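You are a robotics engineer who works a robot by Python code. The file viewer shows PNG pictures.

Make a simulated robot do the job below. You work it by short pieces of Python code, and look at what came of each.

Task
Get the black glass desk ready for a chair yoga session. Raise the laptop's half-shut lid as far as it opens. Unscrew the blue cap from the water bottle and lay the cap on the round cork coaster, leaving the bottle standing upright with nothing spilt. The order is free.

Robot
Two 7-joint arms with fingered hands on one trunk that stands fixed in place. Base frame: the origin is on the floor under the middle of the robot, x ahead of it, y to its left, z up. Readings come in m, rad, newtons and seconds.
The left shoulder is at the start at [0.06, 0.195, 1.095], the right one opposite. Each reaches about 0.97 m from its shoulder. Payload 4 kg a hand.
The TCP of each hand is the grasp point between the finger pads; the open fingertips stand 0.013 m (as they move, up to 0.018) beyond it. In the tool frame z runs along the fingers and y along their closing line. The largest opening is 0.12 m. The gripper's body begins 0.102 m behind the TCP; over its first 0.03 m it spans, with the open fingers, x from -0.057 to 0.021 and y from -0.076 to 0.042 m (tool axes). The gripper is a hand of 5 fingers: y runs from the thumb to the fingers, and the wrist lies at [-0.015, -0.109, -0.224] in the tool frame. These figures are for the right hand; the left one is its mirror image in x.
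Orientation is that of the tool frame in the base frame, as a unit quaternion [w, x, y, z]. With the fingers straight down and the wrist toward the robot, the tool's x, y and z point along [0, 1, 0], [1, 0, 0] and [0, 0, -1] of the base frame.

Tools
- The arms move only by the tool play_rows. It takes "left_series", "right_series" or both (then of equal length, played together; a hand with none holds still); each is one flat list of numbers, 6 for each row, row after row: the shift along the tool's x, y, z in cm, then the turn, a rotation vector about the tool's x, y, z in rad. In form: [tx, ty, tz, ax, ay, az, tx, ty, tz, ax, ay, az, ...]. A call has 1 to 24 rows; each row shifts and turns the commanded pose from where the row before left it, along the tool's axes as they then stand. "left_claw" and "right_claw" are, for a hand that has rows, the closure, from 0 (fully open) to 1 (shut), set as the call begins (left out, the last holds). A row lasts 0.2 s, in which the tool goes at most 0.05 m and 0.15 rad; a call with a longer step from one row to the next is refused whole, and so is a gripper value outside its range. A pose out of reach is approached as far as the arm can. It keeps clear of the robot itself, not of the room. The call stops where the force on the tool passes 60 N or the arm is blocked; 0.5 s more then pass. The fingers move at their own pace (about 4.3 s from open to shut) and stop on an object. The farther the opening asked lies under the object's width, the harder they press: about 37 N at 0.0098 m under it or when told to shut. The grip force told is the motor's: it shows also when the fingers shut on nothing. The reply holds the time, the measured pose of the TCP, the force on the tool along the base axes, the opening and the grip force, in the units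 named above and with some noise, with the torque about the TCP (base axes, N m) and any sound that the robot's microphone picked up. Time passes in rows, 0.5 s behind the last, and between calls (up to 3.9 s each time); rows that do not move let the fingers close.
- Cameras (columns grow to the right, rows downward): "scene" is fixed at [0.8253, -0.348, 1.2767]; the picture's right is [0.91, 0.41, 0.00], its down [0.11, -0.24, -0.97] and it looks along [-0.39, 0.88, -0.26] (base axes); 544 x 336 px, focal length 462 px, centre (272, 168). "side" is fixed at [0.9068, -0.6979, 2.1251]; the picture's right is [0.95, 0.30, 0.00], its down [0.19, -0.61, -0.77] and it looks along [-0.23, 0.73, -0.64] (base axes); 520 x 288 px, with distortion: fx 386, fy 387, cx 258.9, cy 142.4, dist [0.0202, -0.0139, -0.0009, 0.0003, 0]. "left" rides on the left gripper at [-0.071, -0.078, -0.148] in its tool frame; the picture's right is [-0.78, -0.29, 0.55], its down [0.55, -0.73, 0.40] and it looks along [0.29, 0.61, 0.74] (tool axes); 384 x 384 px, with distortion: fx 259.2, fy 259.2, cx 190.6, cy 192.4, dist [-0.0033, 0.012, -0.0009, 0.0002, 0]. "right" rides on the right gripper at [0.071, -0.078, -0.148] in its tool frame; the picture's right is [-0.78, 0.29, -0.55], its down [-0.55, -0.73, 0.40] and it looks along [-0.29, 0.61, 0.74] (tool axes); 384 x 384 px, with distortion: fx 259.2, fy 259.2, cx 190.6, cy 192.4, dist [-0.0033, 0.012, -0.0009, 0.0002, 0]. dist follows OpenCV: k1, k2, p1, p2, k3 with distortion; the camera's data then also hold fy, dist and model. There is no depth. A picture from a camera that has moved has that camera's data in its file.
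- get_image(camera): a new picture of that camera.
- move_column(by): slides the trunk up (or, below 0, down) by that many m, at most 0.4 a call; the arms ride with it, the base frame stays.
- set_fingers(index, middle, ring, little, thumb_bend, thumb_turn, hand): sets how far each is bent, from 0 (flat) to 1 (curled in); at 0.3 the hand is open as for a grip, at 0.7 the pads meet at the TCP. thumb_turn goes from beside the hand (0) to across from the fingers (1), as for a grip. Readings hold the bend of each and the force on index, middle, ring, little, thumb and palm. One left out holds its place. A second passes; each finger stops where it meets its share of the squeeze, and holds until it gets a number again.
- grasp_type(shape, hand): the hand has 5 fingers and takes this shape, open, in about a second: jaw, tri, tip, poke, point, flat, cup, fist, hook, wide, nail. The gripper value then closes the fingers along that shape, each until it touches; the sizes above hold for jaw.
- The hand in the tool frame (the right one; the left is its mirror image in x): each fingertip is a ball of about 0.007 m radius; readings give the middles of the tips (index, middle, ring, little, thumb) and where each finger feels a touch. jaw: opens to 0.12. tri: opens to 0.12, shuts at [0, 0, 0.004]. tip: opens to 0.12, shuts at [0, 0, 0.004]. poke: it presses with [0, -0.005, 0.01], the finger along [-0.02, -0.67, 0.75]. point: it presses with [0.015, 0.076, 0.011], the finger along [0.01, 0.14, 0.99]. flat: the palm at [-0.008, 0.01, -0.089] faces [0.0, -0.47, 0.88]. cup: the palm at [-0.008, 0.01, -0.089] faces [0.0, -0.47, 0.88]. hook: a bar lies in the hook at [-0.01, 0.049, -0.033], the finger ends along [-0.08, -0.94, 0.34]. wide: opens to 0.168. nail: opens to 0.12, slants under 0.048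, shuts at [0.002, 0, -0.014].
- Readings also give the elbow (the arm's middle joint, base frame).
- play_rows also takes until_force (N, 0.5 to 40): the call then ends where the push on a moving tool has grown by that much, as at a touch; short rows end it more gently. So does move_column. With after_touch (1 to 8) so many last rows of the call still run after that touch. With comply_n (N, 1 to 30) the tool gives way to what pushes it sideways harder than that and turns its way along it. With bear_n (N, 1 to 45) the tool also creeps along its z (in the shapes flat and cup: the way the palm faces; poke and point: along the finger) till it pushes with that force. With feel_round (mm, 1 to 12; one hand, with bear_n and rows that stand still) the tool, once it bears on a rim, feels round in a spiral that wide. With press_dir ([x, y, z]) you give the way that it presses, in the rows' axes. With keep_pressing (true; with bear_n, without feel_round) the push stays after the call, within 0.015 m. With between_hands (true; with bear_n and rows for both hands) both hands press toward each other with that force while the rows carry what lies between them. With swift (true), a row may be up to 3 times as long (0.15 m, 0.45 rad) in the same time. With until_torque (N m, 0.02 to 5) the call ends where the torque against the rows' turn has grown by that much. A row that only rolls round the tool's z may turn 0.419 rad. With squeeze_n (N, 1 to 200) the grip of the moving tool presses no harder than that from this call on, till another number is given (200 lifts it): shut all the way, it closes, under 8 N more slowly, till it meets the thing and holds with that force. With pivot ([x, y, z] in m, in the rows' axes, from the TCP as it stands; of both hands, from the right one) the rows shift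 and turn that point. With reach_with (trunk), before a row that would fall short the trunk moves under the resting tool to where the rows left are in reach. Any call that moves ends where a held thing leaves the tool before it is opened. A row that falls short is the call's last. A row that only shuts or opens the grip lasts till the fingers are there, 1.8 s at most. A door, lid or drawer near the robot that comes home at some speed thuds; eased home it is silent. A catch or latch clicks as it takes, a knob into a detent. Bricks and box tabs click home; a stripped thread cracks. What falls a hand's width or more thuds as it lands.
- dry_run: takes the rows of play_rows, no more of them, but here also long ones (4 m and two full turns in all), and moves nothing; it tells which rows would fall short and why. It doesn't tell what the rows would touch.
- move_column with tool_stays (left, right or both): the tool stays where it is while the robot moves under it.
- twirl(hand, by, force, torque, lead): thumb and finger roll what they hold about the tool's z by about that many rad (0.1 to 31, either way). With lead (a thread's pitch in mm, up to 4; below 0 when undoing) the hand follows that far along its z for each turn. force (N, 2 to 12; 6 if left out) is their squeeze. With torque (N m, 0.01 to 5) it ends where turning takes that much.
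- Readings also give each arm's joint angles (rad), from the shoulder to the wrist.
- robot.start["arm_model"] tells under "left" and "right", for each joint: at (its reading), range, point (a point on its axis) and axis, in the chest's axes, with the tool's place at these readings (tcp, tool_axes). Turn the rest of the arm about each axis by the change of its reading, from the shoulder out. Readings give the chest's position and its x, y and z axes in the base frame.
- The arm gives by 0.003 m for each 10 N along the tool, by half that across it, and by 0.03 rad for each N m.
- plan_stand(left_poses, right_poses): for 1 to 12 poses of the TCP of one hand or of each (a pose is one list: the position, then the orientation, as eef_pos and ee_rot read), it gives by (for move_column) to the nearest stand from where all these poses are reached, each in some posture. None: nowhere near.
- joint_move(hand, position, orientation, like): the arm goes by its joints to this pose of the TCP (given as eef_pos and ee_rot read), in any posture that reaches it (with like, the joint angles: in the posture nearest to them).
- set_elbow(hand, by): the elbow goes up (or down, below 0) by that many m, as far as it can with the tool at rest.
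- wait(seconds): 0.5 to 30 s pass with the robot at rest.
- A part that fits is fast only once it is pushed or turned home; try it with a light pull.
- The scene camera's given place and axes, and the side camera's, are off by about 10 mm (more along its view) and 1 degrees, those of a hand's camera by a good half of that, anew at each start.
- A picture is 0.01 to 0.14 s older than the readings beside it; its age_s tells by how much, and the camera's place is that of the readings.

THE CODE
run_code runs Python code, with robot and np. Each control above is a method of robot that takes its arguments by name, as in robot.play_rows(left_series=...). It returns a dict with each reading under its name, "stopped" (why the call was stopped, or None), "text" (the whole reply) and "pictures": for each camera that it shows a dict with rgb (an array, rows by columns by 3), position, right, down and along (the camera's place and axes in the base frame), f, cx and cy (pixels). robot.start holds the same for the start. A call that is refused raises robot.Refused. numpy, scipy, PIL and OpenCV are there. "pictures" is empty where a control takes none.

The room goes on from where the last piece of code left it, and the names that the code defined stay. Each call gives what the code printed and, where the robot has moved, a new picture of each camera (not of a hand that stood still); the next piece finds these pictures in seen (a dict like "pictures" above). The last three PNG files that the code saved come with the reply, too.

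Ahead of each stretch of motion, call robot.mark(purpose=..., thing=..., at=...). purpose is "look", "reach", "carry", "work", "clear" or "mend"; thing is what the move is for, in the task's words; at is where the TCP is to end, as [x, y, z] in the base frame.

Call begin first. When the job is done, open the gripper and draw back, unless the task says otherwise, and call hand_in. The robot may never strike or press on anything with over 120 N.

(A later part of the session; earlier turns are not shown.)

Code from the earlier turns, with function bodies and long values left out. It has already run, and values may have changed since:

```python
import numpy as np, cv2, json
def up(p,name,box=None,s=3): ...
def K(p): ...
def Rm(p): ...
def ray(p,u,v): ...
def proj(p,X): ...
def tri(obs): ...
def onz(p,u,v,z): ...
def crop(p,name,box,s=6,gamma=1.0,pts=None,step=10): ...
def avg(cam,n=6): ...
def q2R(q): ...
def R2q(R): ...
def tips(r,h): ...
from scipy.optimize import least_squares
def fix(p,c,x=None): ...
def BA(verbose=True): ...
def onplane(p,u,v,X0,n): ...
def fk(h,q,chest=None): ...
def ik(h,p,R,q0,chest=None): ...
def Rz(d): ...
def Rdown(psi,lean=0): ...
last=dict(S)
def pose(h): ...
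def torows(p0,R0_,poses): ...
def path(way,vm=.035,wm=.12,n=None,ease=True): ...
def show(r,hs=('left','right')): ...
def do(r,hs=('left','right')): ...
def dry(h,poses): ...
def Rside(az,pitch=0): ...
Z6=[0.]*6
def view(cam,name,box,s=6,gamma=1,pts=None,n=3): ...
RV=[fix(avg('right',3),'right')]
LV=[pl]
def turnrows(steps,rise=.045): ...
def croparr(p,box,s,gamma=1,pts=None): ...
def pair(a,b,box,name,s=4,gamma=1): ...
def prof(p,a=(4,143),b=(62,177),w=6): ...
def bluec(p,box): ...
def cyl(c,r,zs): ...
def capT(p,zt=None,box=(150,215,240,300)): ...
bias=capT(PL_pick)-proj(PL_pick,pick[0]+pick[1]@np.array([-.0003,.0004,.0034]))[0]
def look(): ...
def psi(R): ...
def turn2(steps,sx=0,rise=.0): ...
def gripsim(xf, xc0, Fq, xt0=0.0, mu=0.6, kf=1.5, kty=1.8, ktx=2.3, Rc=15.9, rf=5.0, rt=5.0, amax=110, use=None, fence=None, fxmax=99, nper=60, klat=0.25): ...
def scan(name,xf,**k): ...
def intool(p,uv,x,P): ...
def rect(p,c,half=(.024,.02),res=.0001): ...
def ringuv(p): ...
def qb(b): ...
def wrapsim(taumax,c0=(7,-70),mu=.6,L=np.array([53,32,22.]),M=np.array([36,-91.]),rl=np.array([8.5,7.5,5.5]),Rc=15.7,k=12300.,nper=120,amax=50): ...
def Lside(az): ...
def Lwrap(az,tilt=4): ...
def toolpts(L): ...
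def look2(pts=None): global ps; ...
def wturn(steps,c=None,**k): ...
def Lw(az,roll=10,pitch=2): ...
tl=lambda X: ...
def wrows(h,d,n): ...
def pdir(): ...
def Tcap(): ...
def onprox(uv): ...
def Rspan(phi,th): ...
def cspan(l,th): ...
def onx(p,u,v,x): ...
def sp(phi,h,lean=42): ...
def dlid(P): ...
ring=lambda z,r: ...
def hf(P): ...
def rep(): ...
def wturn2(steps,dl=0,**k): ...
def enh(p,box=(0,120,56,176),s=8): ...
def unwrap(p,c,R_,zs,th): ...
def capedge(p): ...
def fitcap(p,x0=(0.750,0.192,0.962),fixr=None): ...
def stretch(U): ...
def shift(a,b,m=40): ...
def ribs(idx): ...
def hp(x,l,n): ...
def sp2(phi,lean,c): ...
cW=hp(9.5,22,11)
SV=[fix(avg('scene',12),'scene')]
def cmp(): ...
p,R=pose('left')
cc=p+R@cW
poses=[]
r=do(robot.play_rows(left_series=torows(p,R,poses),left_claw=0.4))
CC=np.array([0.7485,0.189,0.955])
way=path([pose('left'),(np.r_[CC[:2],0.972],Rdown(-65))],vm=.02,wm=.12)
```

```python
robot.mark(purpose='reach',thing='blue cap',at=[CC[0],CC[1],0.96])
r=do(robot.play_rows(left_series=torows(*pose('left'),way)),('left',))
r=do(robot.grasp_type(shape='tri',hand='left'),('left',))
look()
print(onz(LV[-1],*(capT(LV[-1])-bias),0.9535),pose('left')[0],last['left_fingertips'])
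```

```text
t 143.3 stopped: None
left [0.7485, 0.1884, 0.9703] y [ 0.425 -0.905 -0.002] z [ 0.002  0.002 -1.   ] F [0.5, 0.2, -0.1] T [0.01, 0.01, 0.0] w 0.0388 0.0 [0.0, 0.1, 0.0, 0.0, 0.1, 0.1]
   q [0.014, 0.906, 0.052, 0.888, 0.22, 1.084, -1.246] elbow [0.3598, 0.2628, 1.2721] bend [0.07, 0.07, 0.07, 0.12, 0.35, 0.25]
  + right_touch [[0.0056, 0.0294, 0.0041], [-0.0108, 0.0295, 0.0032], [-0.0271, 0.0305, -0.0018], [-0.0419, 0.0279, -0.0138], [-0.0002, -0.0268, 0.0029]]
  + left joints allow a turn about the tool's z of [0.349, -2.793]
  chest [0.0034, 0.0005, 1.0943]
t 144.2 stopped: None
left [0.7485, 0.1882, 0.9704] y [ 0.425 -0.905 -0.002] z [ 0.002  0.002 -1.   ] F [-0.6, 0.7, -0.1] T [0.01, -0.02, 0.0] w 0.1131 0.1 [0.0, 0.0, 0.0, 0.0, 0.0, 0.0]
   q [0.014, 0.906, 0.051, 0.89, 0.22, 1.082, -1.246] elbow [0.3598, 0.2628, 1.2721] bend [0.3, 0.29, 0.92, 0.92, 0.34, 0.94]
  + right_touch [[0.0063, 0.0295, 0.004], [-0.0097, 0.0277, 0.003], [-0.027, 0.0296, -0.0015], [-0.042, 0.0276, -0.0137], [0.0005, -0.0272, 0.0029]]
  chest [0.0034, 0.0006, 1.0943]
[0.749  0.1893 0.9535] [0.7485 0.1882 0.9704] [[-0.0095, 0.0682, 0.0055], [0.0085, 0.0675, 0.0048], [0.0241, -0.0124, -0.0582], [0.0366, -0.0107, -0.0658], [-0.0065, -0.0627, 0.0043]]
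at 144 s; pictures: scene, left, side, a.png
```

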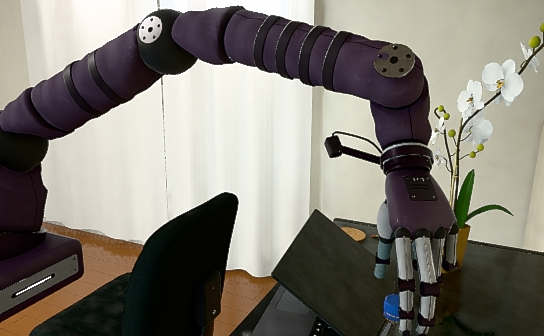

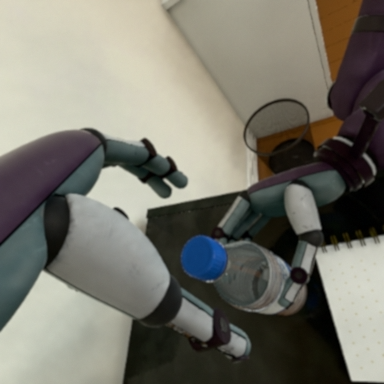

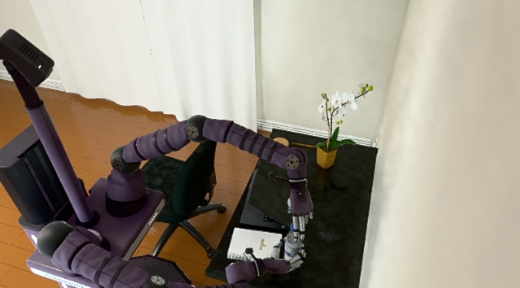

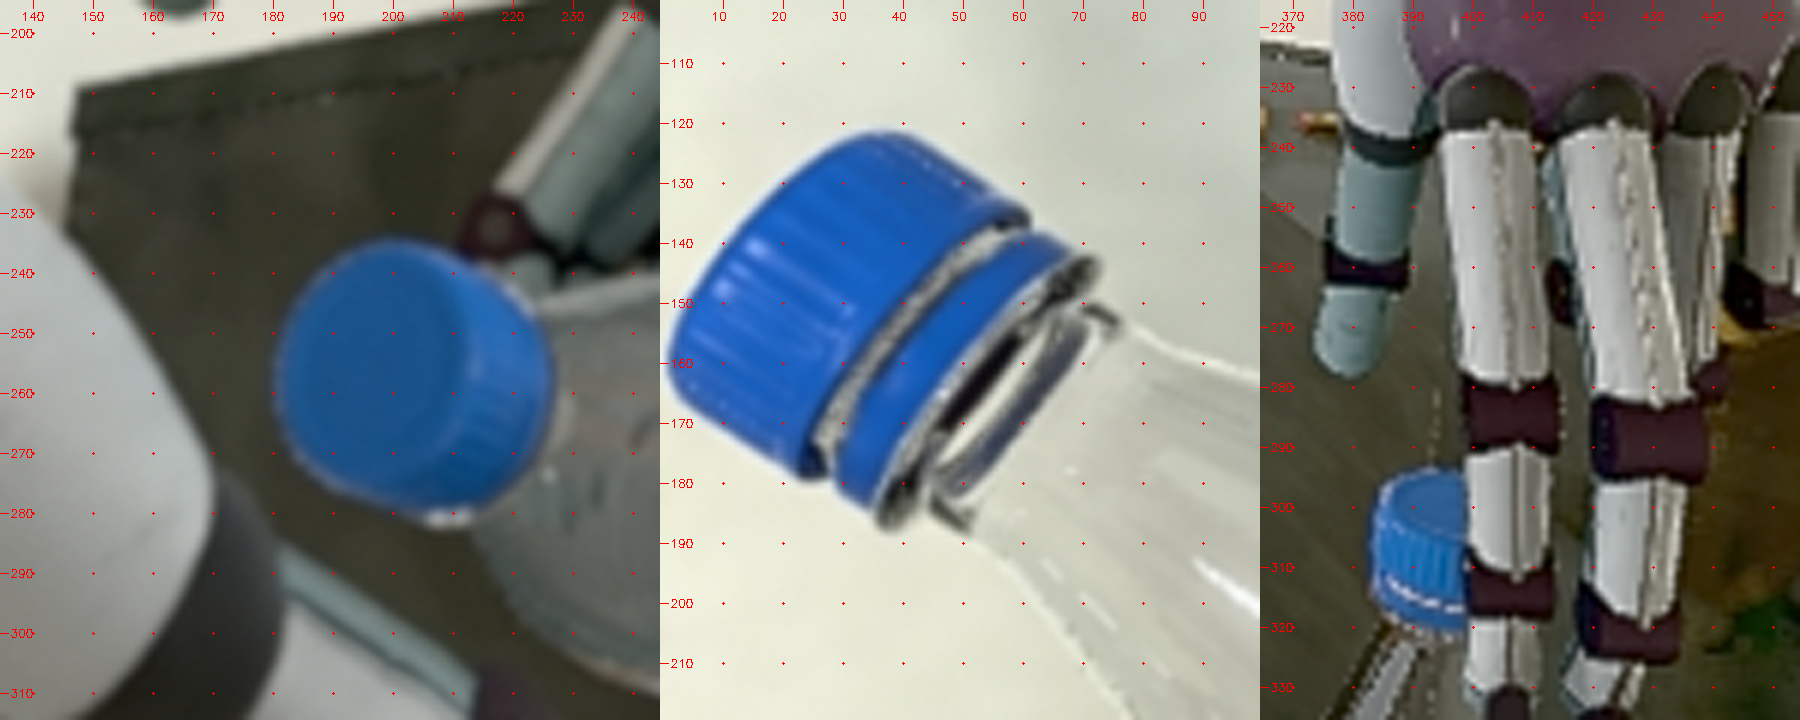

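```python
CC=np.array([0.749,0.1893,0.955])
p,R=pose('left')
r=do(robot.play_rows(left_series=wrows('left',np.r_[CC[:2],0.9612]-p,5)+Z6*11,left_claw=1,squeeze_n=12))
print(last['left_fingertips']);look();print(prof(RV[-1]))
```

```text
t 148.1 stopped: None
left [0.7498, 0.1876, 0.9618] y [ 0.425 -0.905 -0.002] z [ 0.002  0.002 -1.   ] F [1.2, -2.5, -1.3] T [-0.01, 0.02, 0.05] w 0.0624 12.3 [1.8, 2.0, 0.0, 0.0, 0.0, 0.0]
   q [0.019, 0.916, 0.054, 0.895, 0.222, 1.068, -1.257] elbow [0.3628, 0.2605, 1.2673] bend [0.66, 0.66, 0.99, 0.99, 0.36, 0.99]
right [0.7485, 0.1971, 0.845] y [ 0.955 -0.296  0.033] z [ 0.296  0.955 -0.   ] F [-1.8, 3.3, 0.9] T [-0.12, -0.15, 0.01] w 0.0401 37.2 [18.0, 9.0, 4.8, 3.9, 39.5, 0.0]
   q [0.227, 1.644, 0.55, 1.086, 2.161, 0.726, -1.899] elbow [0.4038, -0.2291, 1.0231] bend [0.53, 0.53, 0.53, 0.56, 0.6, 1.0]
  + left_mean force [0.3, -0.73, -0.28]
  + left_touch [[-0.0048, 0.009, 0.0023], [0.0057, 0.0097, 0.0026], None, None, None]
  + right_mean force [-0.97, 1.17, 0.84]
  + right_touch [[0.0057, 0.0273, 0.004], [-0.0106, 0.0282, 0.0034], [-0.0267, 0.0293, -0.0027], [-0.0417, 0.0269, -0.0154], [0.0, -0.0269, 0.0024]]
  + left joints allow a turn about the tool's z of [0.349, -2.793]
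  chest [0.0036, 0.0007, 1.0943]
[[-0.0085, 0.014, 0.0027], [0.0085, 0.0145, 0.0034], [0.0242, -0.0087, -0.0725], [0.0375, -0.0094, -0.0795], [0.0, -0.0425, 0.008]]
[ 3.6 33.2 36.8 47. ]
at 148 s; pictures: scene, left, side, a.png
```

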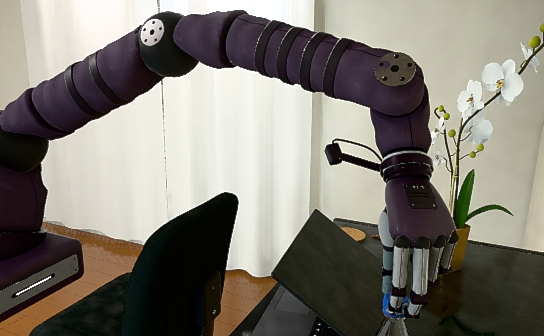

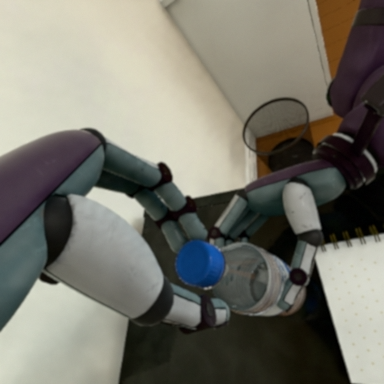

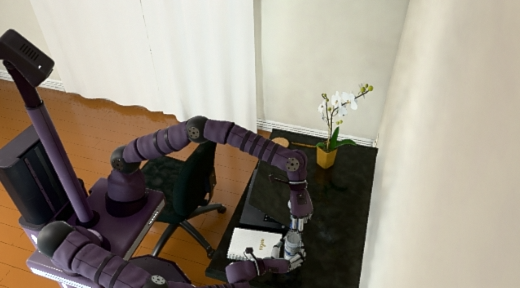

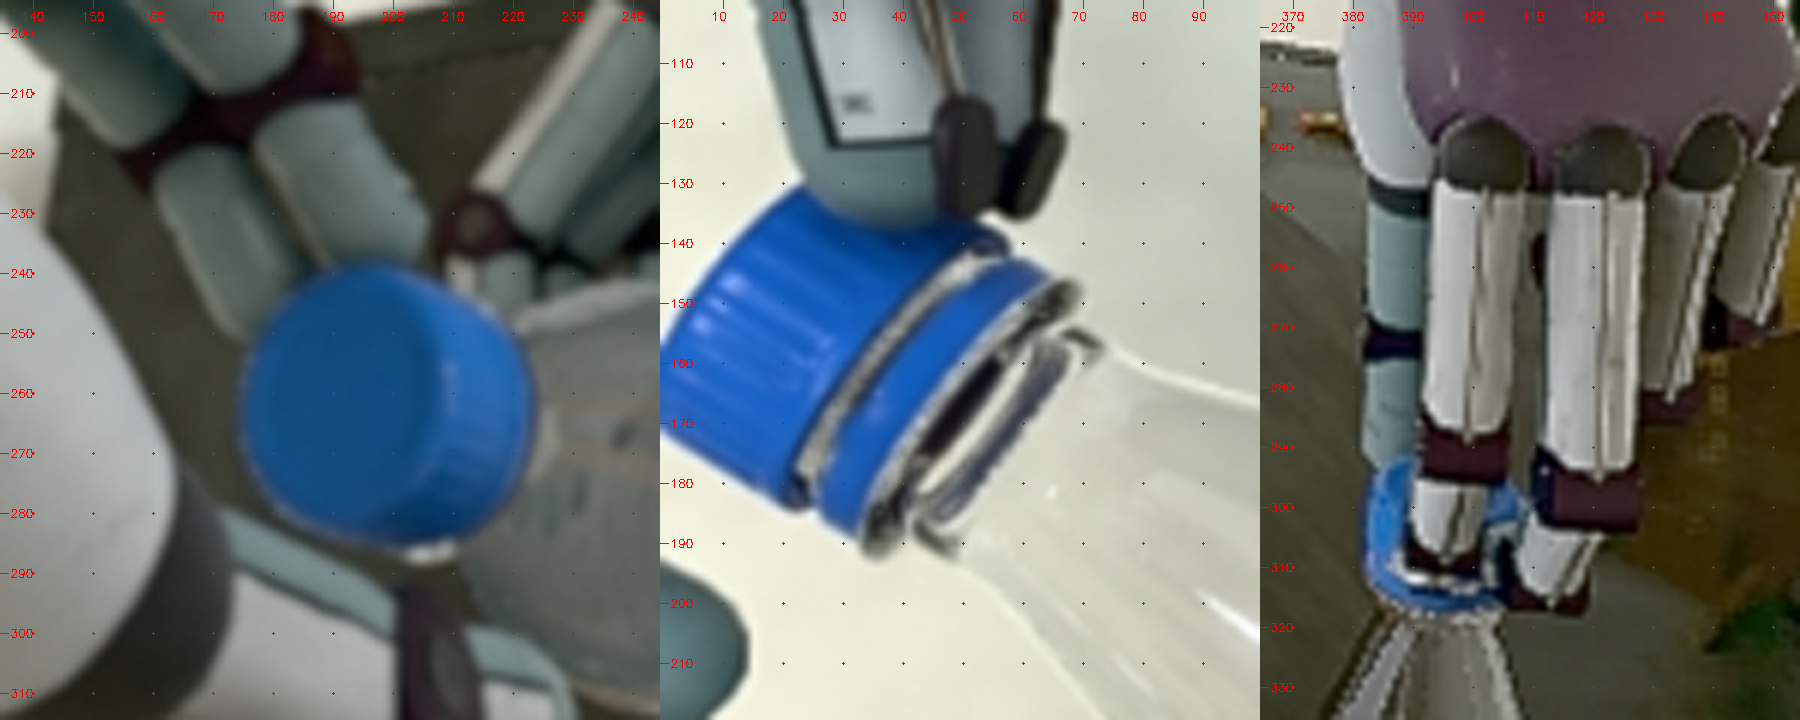

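```python
r=do(robot.play_rows(left_series=Z6*2,left_claw=1,squeeze_n=16))
print(last['left_fingertips']);look();print(prof(RV[-1]))
```

```text
t 151.4 stopped: None
left [0.7494, 0.1852, 0.9616] y [ 0.422 -0.907  0.009] z [ 0.006 -0.007 -1.   ] F [1.3, -5.5, 0.2] T [-0.25, -0.12, -0.01] w 0.0146 16.1 [9.8, 8.0, 0.0, 0.1, 15.5, 0.1]
   q [0.021, 0.916, 0.058, 0.895, 0.227, 1.068, -1.26] elbow [0.3625, 0.2625, 1.2678] bend [0.7, 0.71, 1.0, 1.0, 0.56, 1.0]
right [0.7492, 0.199, 0.8449] y [ 0.955 -0.292  0.039] z [ 0.293  0.956 -0.002] F [-1.6, 6.9, 2.1] T [-0.2, -0.25, -0.01] w 0.0402 36.7 [18.7, 9.2, 4.0, 3.4, 40.1, 0.0]
   q [0.223, 1.644, 0.548, 1.086, 2.162, 0.726, -1.904] elbow [0.4047, -0.2285, 1.0209] bend [0.53, 0.54, 0.53, 0.56, 0.6, 1.0]
  + left_mean force [2.05, -4.86, -0.36]
  + left_touch [[-0.007, 0.0003, 0.0061], [0.0108, -0.0016, 0.0054], None, None, [-0.0002, -0.0299, 0.0047]]
  + right_mean force [-2.05, 5.75, 1.9]
  + right_touch [[0.0072, 0.0285, 0.0044], [-0.0105, 0.0282, 0.0028], [-0.0262, 0.0288, -0.0011], [-0.0412, 0.0283, -0.0147], [0.0002, -0.0287, 0.0038]]
  + left joints allow a turn about the tool's z of [0.349, -2.793]
  chest [0.0034, 0.0006, 1.0943]
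[[-0.0093, 0.0019, 0.0067], [0.0138, 0.0016, 0.0051], [0.0238, -0.0058, -0.0787], [0.0379, -0.0059, -0.084], [-0.001, -0.0353, 0.0056]]
[ 3.9 32.6 36.3 46.3]
at 151 s; pictures: scene, left, side, a.png
```

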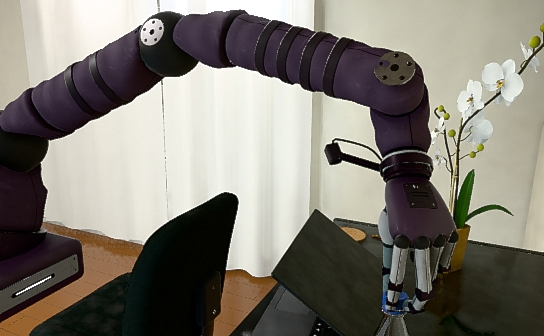

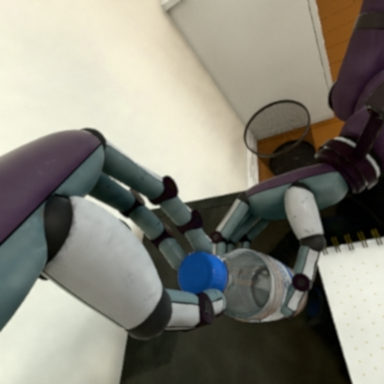

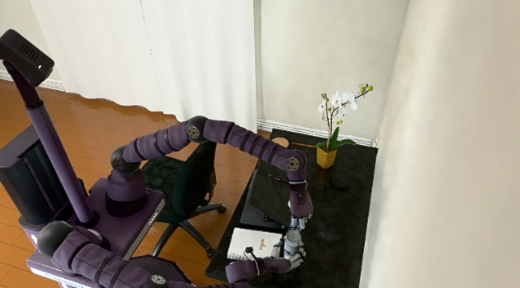

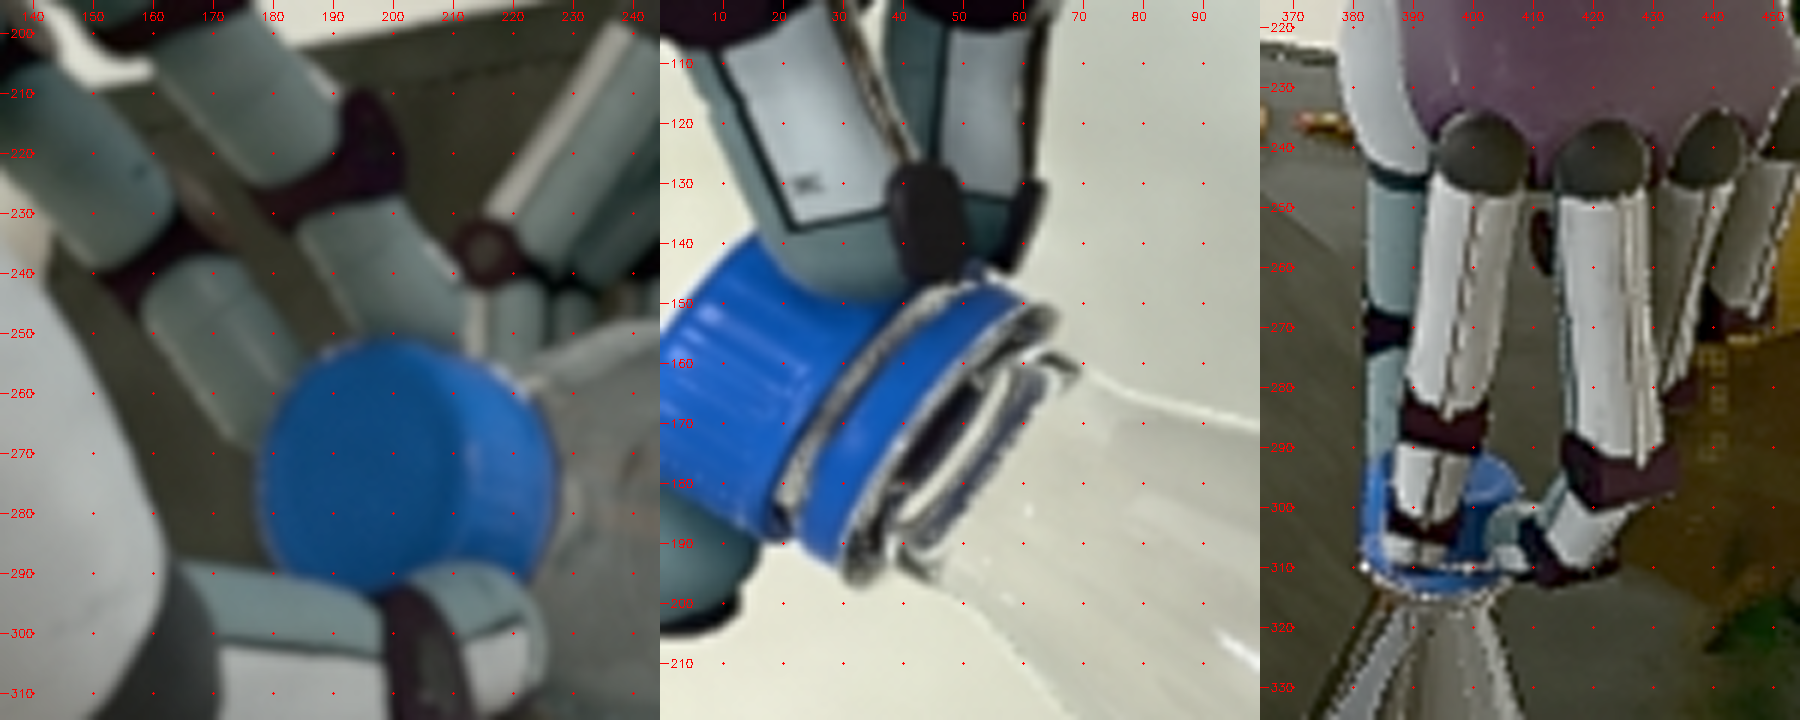

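```python
def capc():
    T=np.array([t for t in r['left_touch'] if t])
    s=least_squares(lambda c:np.linalg.norm(T[:,:2]-c,axis=1)-.0157,T[:,:2].mean(0)*[1,0]+[0,(T[0,1]+T[-1,1])/2]).x
    c=np.r_[s,T[:,2].mean()];print('cap in tool',c.round(4),'world',toolpts(c).round(4));return c
c=capc()
robot.mark(purpose='mend',thing='blue cap',at=toolpts([0,.012,0]).tolist())
r=do(robot.play_rows(left_series=[0.0,0.3,0,0,0,0, 0.05,0.7,0,0,0,0, 0.05,0.4,0,0,0,0]))
c=capc();print(last['left_fingertips']);look();print(prof(RV[-1]))
```

```text
cap in tool [ 0.0005 -0.0138  0.0054] world [0.7441 0.1979 0.9561]
t 153.5 stopped: None
left [0.7561, 0.1775, 0.9615] y [ 0.424 -0.906  0.002] z [ 0.002 -0.002 -1.   ] F [-1.2, -2.6, 0.1] T [-0.09, 0.0, -0.02] w 0.0121 13.5 [9.5, 10.3, 0.1, 0.0, 16.1, 0.0]
   q [0.007, 0.942, 0.059, 0.857, 0.213, 1.079, -1.237] elbow [0.3655, 0.2551, 1.263] bend [0.71, 0.71, 1.0, 1.0, 0.55, 1.0]
right [0.7499, 0.1955, 0.8455] y [ 0.955 -0.296  0.031] z [0.296 0.955 0.002] F [0.4, 2.4, 0.1] T [-0.07, -0.08, -0.01] w 0.0398 37.4 [20.3, 9.7, 4.1, 2.8, 37.6, 0.0]
   q [0.227, 1.644, 0.548, 1.086, 2.161, 0.726, -1.895] elbow [0.4055, -0.2312, 1.0213] bend [0.53, 0.54, 0.53, 0.56, 0.6, 1.0]
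  + left_touch [[-0.0072, -0.0032, 0.0056], [0.0072, -0.0021, 0.0061], None, None, [0.0004, -0.0315, 0.0043]]
  + right_touch [[0.0078, 0.0279, 0.0039], [-0.0098, 0.0282, 0.0029], [-0.0259, 0.0292, -0.0024], [-0.0422, 0.0275, -0.015], [0.001, -0.0273, 0.0046]]
  + left joints allow a turn about the tool's z of [0.349, -2.793]
  chest [0.0037, 0.0006, 1.0943]
cap in tool [ 0.0012 -0.0163  0.0053] world [0.7503 0.1927 0.9561]
[[-0.0098, 0.0003, 0.0047], [0.0089, 0.0013, 0.0049], [0.0238, -0.0058, -0.0787], [0.0379, -0.0059, -0.084], [-0.0007, -0.0356, 0.0051]]
[ 2.8 32.1 35.7 45.8]
at 154 s; pictures: scene, left, side, a.png
```

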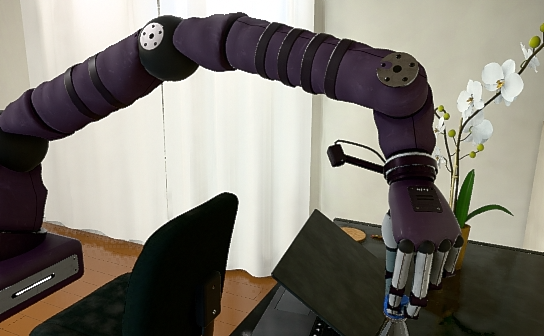

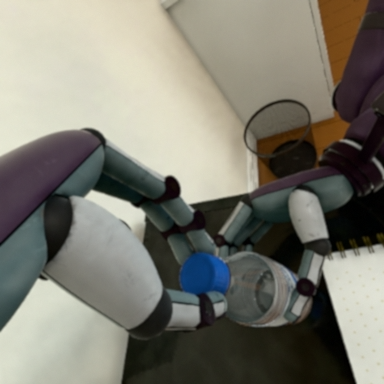

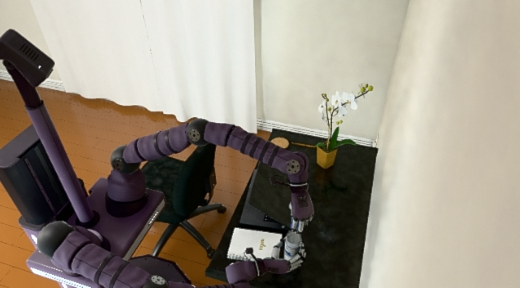

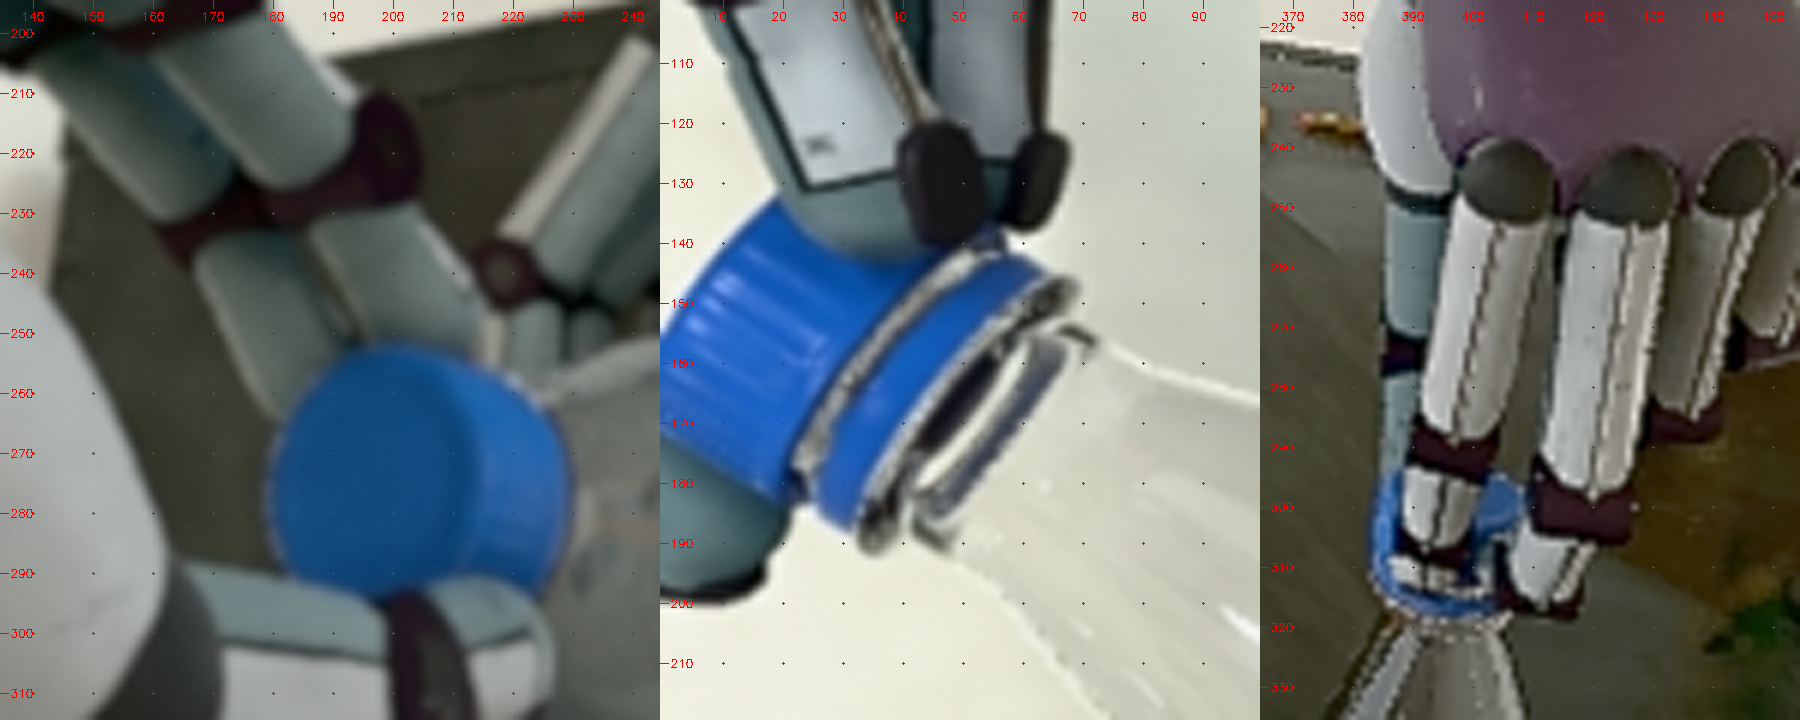

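```python
def stroke(c,a0,a1,rise,dxy=(0,0),n=None,**k):
    p,R=pose('left');cc=p+R@c
    n=n or int(abs(a1-a0)/7.5)+2
    w=np.minimum(1,np.minimum(np.arange(1,n+1),np.arange(n,0,-1))/2.);u=np.cumsum(w)/w.sum()
    poses=[]
    for f in u:
        R1=Rz((a1-a0)*f)@R;poses.append((cc+np.r_[np.array(dxy)*min(1,3*f),rise*f]-R1@c,R1))
    return poses
c=np.array([.0005,-.0163,.005])
poses=stroke(c,-65,10,.0012,(-.0005,-.0025))
dry('left',stroke(c,-65,80,.002))
robot.mark(purpose='work',thing='blue cap',at=poses[-1][0].tolist())
r=do(robot.play_rows(left_series=torows(*pose('left'),poses)))
c2=capc();print(last['left_fingertips']);look();print(prof(RV[-1]))
```

```text
every row is in reach
left fingertips at the last pose, as now bent (base frame): [[0.762, 0.208, 0.959], [0.744, 0.213, 0.96], [0.728, 0.207, 1.043], [0.714, 0.209, 1.049], [0.747, 0.174, 0.959]]
t 156.4 stopped: None
left [0.7639, 0.1921, 0.9624] y [0.985 0.175 0.   ] z [ 0.  0. -1.] F [2.6, -1.3, -3.7] T [0.02, -0.09, 0.0] w 0.016 15.3 [15.8, 15.2, 0.0, 0.0, 21.8, 0.0]
   q [-0.637, 0.991, -0.845, 1.306, 0.271, 0.457, 0.147] elbow [0.3245, 0.1032, 1.3121] bend [0.71, 0.71, 1.0, 1.0, 0.54, 1.0]
right [0.7498, 0.1938, 0.8444] y [ 0.955 -0.294  0.038] z [0.295 0.956 0.004] F [-2.1, 1.3, 0.2] T [-0.08, -0.32, 0.0] w 0.0397 37.5 [18.6, 9.1, 4.1, 3.3, 39.5, 0.0]
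   q [0.229, 1.642, 0.548, 1.086, 2.157, 0.73, -1.899] elbow [0.4055, -0.2312, 1.0213] bend [0.53, 0.54, 0.53, 0.56, 0.6, 1.0]
  + left_touch [[-0.0009, -0.0019, 0.0039], [0.0061, -0.0021, 0.0066], None, None, [0.0009, -0.0327, 0.0038]]
  + right_touch [[0.0068, 0.0279, 0.004], [-0.0102, 0.028, 0.0029], [-0.0267, 0.0301, -0.0017], [-0.0421, 0.0275, -0.0148], [0.001, -0.0277, 0.0039]]
  + left joints allow a turn about the tool's z of [1.571, -1.396]
  chest [0.004, 0.0006, 1.0951]
cap in tool [ 0.0023 -0.0172  0.0048] world [0.7466 0.1913 0.9576]
[[-0.0024, 0.0008, 0.0048], [0.0084, 0.0009, 0.0057], [0.0238, -0.0058, -0.0787], [0.0379, -0.0059, -0.084], [0.0001, -0.0376, 0.0051]]
[ 1.8 30.2 36.  45.9]
at 156 s; pictures: scene, left, side, a.png
```

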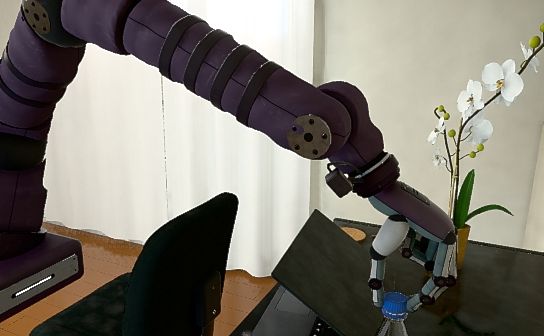

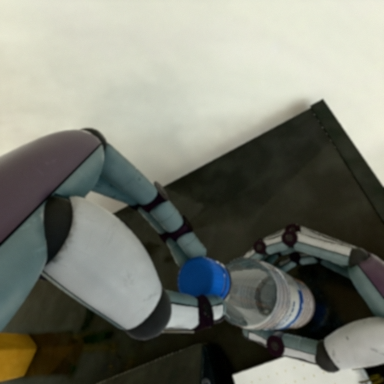

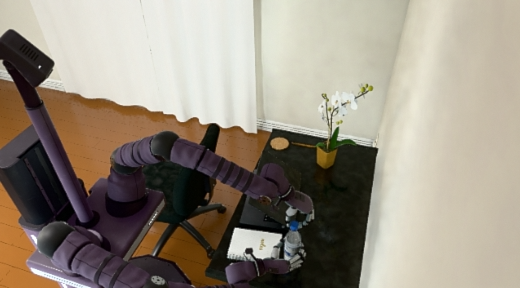

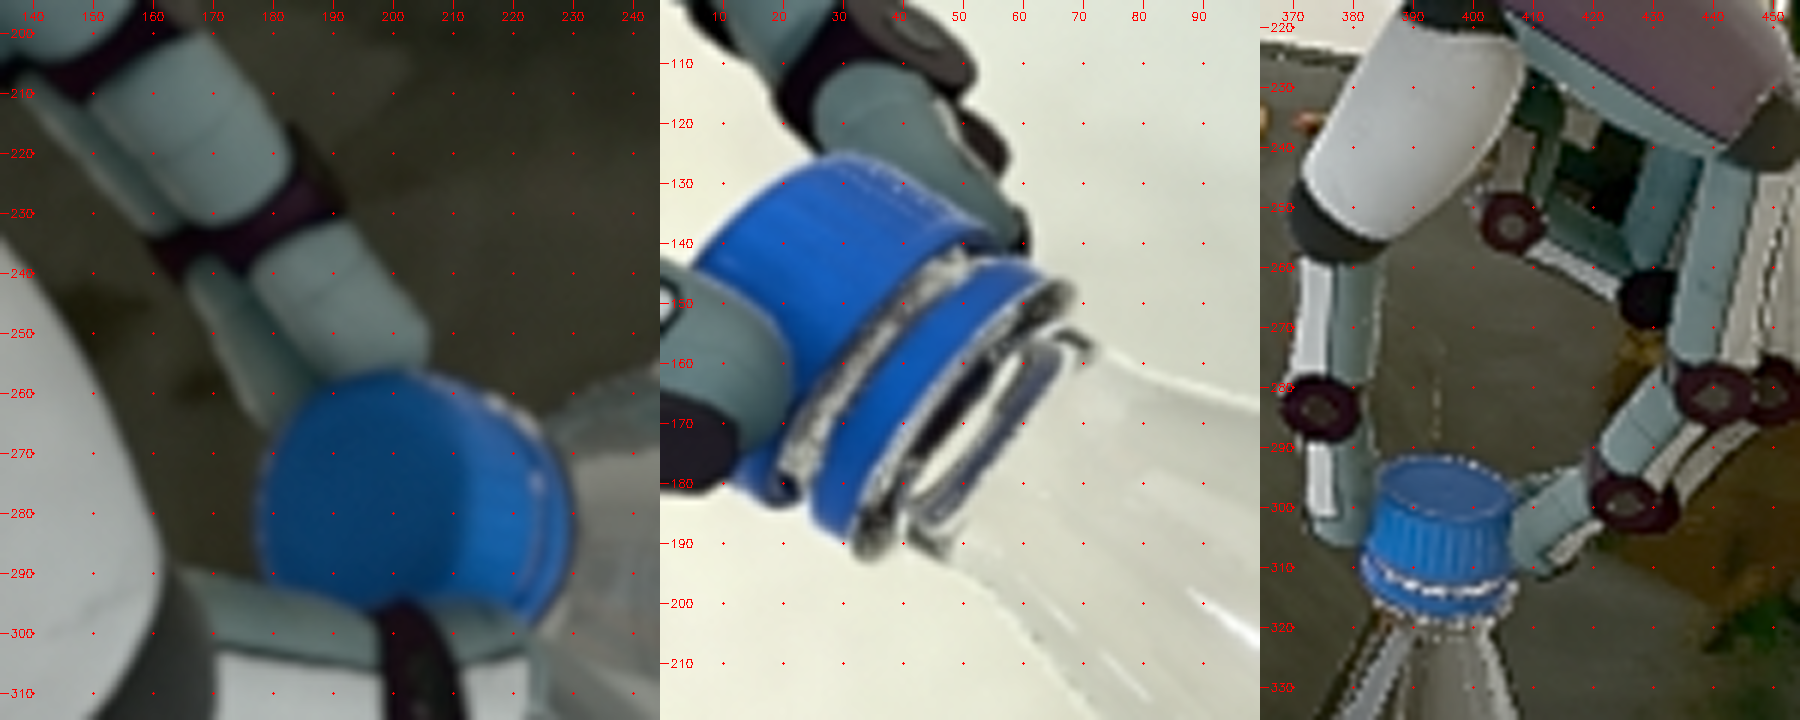

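```python
c=np.array([.0015,-.017,.005])
poses=stroke(c,10,80,.0010,(.002,-.001))
robot.mark(purpose='work',thing='blue cap',at=poses[-1][0].tolist())
r=do(robot.play_rows(left_series=torows(*pose('left'),poses)))
c2=capc();print(last['left_fingertips']);look();print(prof(RV[-1]))
```

```text
t 159.2 stopped: None
left [0.7555, 0.2074, 0.964] y [0.175 0.984 0.006] z [ 0.001  0.006 -1.   ] F [1.8, -0.8, -4.3] T [0.07, -0.01, -0.03] w 0.0109 15.8 [6.2, 12.5, 0.0, 0.0, 18.1, 0.0]
   q [-0.639, 1.428, -1.258, 0.855, 0.244, 1.244, 1.456] elbow [0.3609, 0.0381, 1.1926] bend [0.71, 0.71, 1.0, 1.0, 0.54, 1.0]
right [0.75, 0.1934, 0.8445] y [ 0.955 -0.296  0.033] z [0.296 0.955 0.004] F [-1.5, 0.6, 0.4] T [-0.03, -0.12, -0.01] w 0.0395 36.5 [19.5, 9.2, 3.5, 2.5, 37.1, 0.0]
   q [0.229, 1.642, 0.548, 1.087, 2.159, 0.726, -1.895] elbow [0.401, -0.2343, 1.0216] bend [0.53, 0.54, 0.53, 0.56, 0.6, 1.0]
  + left_touch [[-0.0073, -0.0037, 0.0047], [0.0076, -0.0024, 0.0063], None, None, [-0.0006, -0.0323, 0.0038]]
  + right_touch [[0.006, 0.028, 0.0045], [-0.0096, 0.0282, 0.0033], [-0.0268, 0.0293, -0.0017], [-0.0418, 0.0263, -0.0151], [0.0011, -0.0278, 0.0034]]
  + left joints allow a turn about the tool's z of [2.793, -0.349]
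  chest [0.0041, 0.0004, 1.0951]
cap in tool [ 0.0014 -0.0168  0.0049] world [0.7512 0.1912 0.959 ]
[[-0.0088, -0.0003, 0.0053], [0.009, 0.0018, 0.0053], [0.0238, -0.0058, -0.0787], [0.0379, -0.0059, -0.084], [-0.0006, -0.0372, 0.0054]]
[29.1 36.2 46.1]
at 159 s; pictures: scene, left, side, a.png
```

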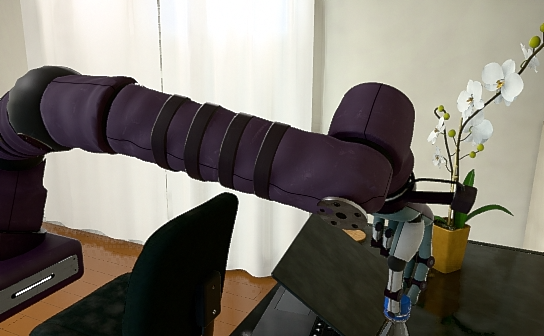

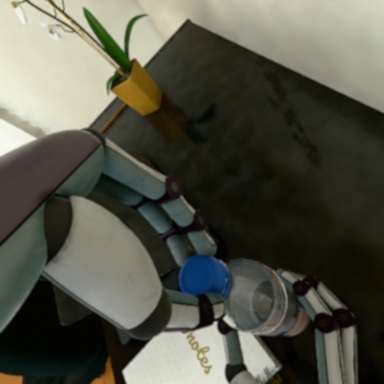

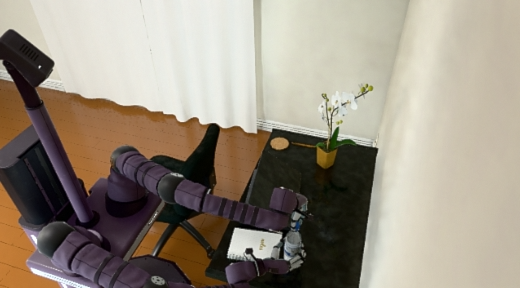

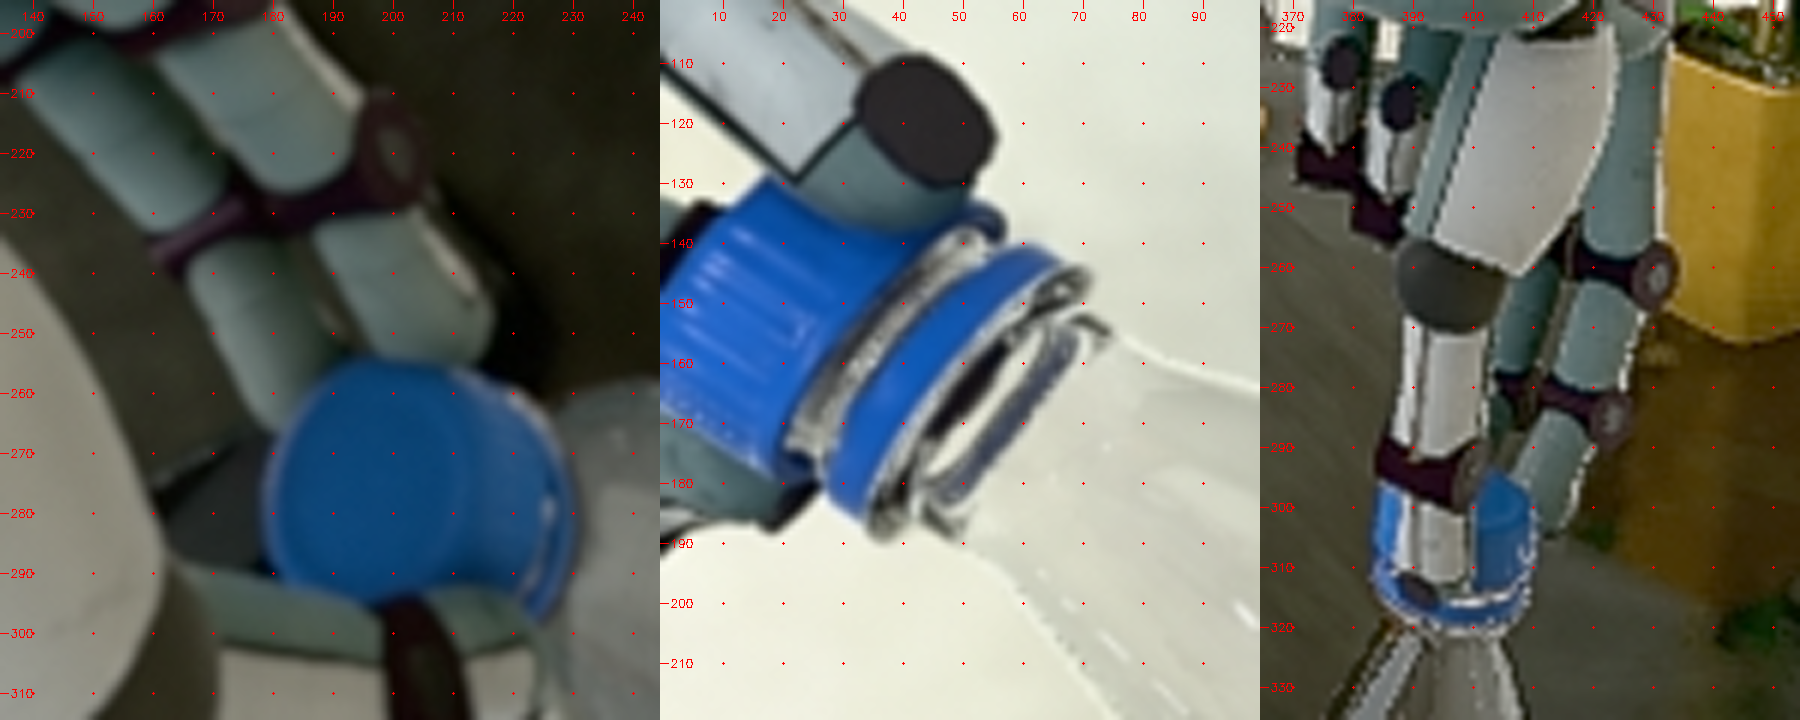

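```python
robot.mark(purpose='work',thing='blue cap',at=[0.751,0.191,0.9635])
r=do(robot.play_rows(left_series=Z6*4+[0,-.2,0,0,0,0]*3,left_claw=0.45))
print(last['left_fingertips']);look();print(prof(RV[-1]));print(onz(LV[-1],*(capT(LV[-1])-bias),0.9545))
```

```text
t 163.2 stopped: None
left [0.7552, 0.2012, 0.965] y [0.177 0.984 0.004] z [-0.002  0.004 -1.   ] F [-1.3, 0.6, 0.3] T [-0.02, 0.05, 0.03] w 0.0679 0.0 [0.0, 0.0, 0.0, 0.1, 0.0, 0.0]
   q [-0.644, 1.429, -1.255, 0.85, 0.243, 1.253, 1.461] elbow [0.3621, 0.0361, 1.194] bend [0.48, 0.48, 0.95, 0.96, 0.47, 1.0]
right [0.7498, 0.1929, 0.8455] y [ 0.955 -0.296  0.03 ] z [0.296 0.955 0.004] F [-0.1, -0.5, 0.4] T [0.03, -0.03, -0.06] w 0.0395 37.0 [19.5, 9.4, 3.6, 2.6, 37.3, 0.0]
   q [0.229, 1.642, 0.548, 1.087, 2.161, 0.726, -1.894] elbow [0.401, -0.2343, 1.0216] bend [0.53, 0.54, 0.53, 0.56, 0.6, 1.0]
  + right_touch [[0.0058, 0.0279, 0.0042], [-0.0108, 0.0282, 0.0027], [-0.0272, 0.0292, -0.002], [-0.0425, 0.0278, -0.0155], [0.0015, -0.0279, 0.003]]
  + left joints allow a turn about the tool's z of [2.793, -0.349]
  chest [0.0038, 0.0003, 1.0951]
[[-0.0084, 0.0399, 0.0051], [0.0091, 0.0395, 0.005], [0.0242, -0.0101, -0.0656], [0.0368, -0.0106, -0.0732], [0.0005, -0.0407, 0.0033]]
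[29.2 36.7 46.6]
[0.7498 0.1891 0.9545]
at 163 s; pictures: scene, left, side, a.png
```

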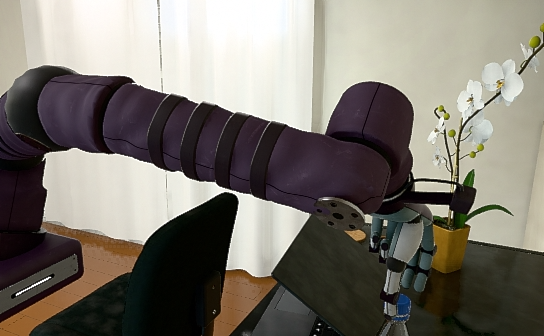

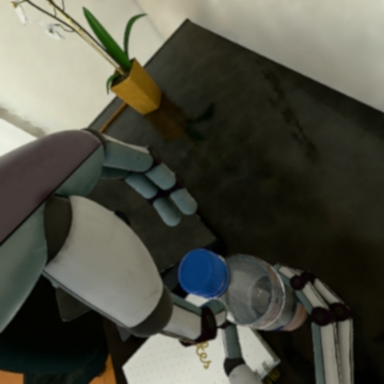

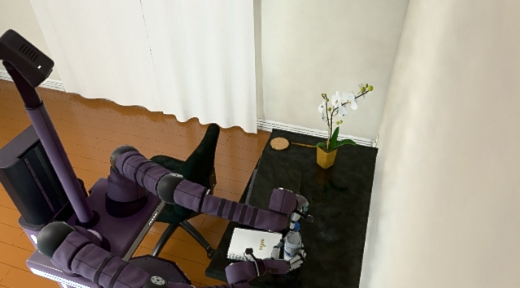

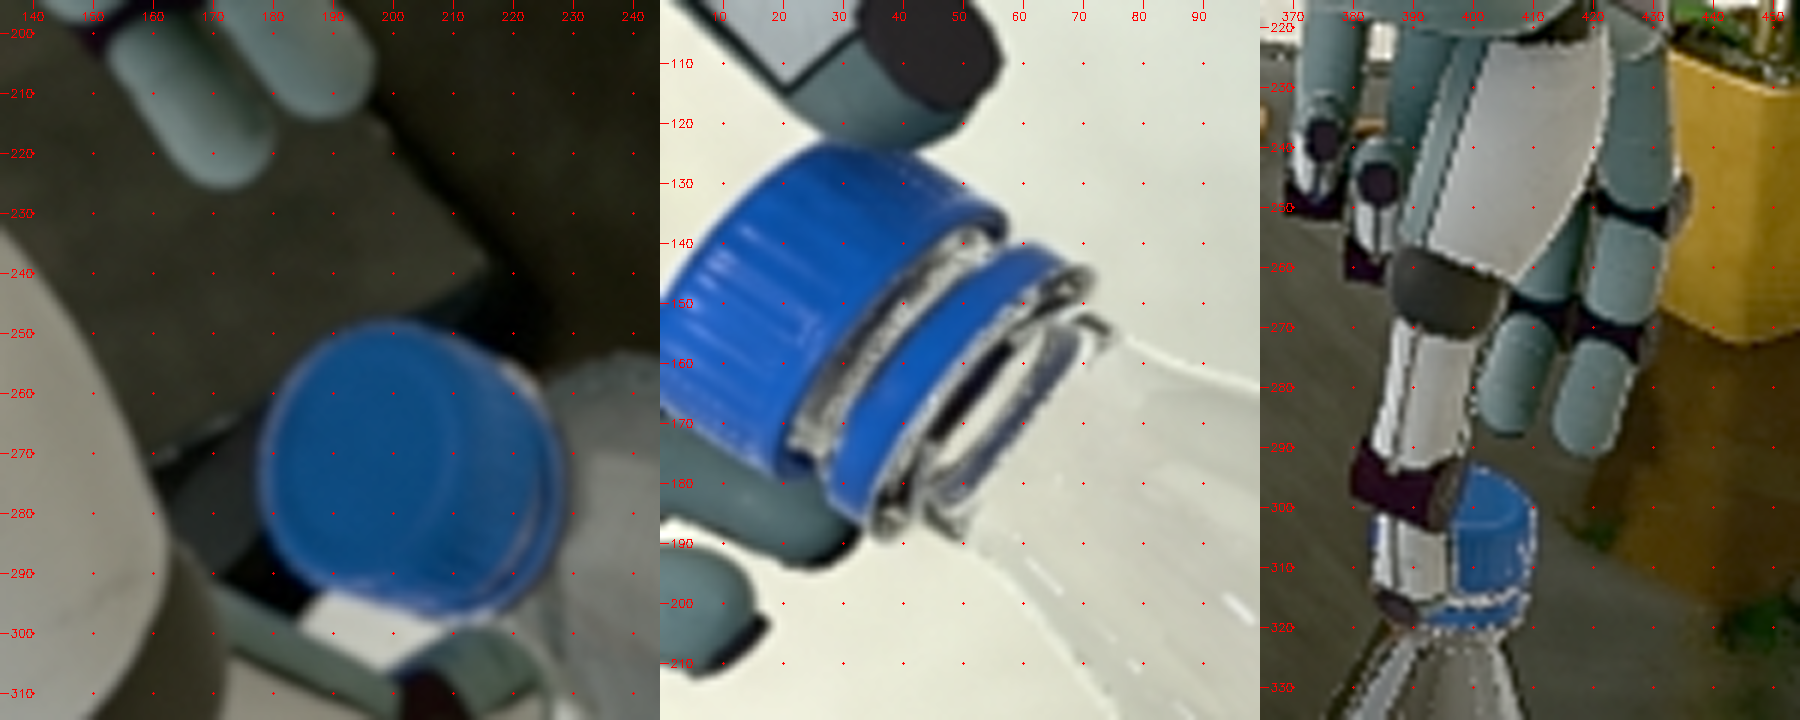

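```python
CC=np.array([0.7508,0.1903,0.957])
def back(z,a1=-68):
    p,R=pose('left');a0=psi(R);tgt=np.r_[CC[:2],z]
    poses=[(p+(tgt-p)*f,Rdown(a0-d)) for f,d in ((.3,3),(.7,10),(1,18))]
    rows=torows(p,R,poses);rem=np.radians(a0-18-a1);w=np.array([.7,.9]+[1]*7+[.8,.5,.25]);w*=rem/w.sum()
    return rows+[float(v) for a in w for v in (0,0,0,0,0,a)]
print(psi(pose('left')[1]))
r=do(robot.play_rows(left_series=back(.9635),left_claw=0.55),('left',))
look();print(onz(LV[-1],*(capT(LV[-1])-bias),0.9545),last['left_fingertips'])
```

```text
79.7872605145615
t 166.7 stopped: None
left [0.7491, 0.1897, 0.9647] y [ 0.382 -0.924 -0.   ] z [-0.002 -0.    -1.   ] F [0.6, -0.1, 0.0] T [-0.02, 0.0, 0.0] w 0.0536 0.1 [0.0, 0.1, 0.0, 0.1, 0.0, 0.0]
   q [0.073, 0.934, 0.171, 0.866, 0.126, 1.112, -1.253] elbow [0.3639, 0.2729, 1.2589] bend [0.52, 0.52, 0.95, 0.96, 0.53, 1.0]
  + right_touch [[0.0072, 0.0275, 0.0042], [-0.011, 0.0276, 0.004], [-0.0269, 0.0284, -0.0008], [-0.0432, 0.0273, -0.0155], [0.0002, -0.0286, 0.0033]]
  + left joints allow a turn about the tool's z of [0.349, -2.967]
  chest [0.0032, 0.0004, 1.0965]
[0.7471 0.1932 0.9545] [[-0.009, 0.0337, 0.0052], [0.0087, 0.0336, 0.0038], [0.0242, -0.0101, -0.0656], [0.0368, -0.0106, -0.0732], [0.0003, -0.0345, 0.0035]]
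at 167 s; pictures: scene, left, side, a.png
```

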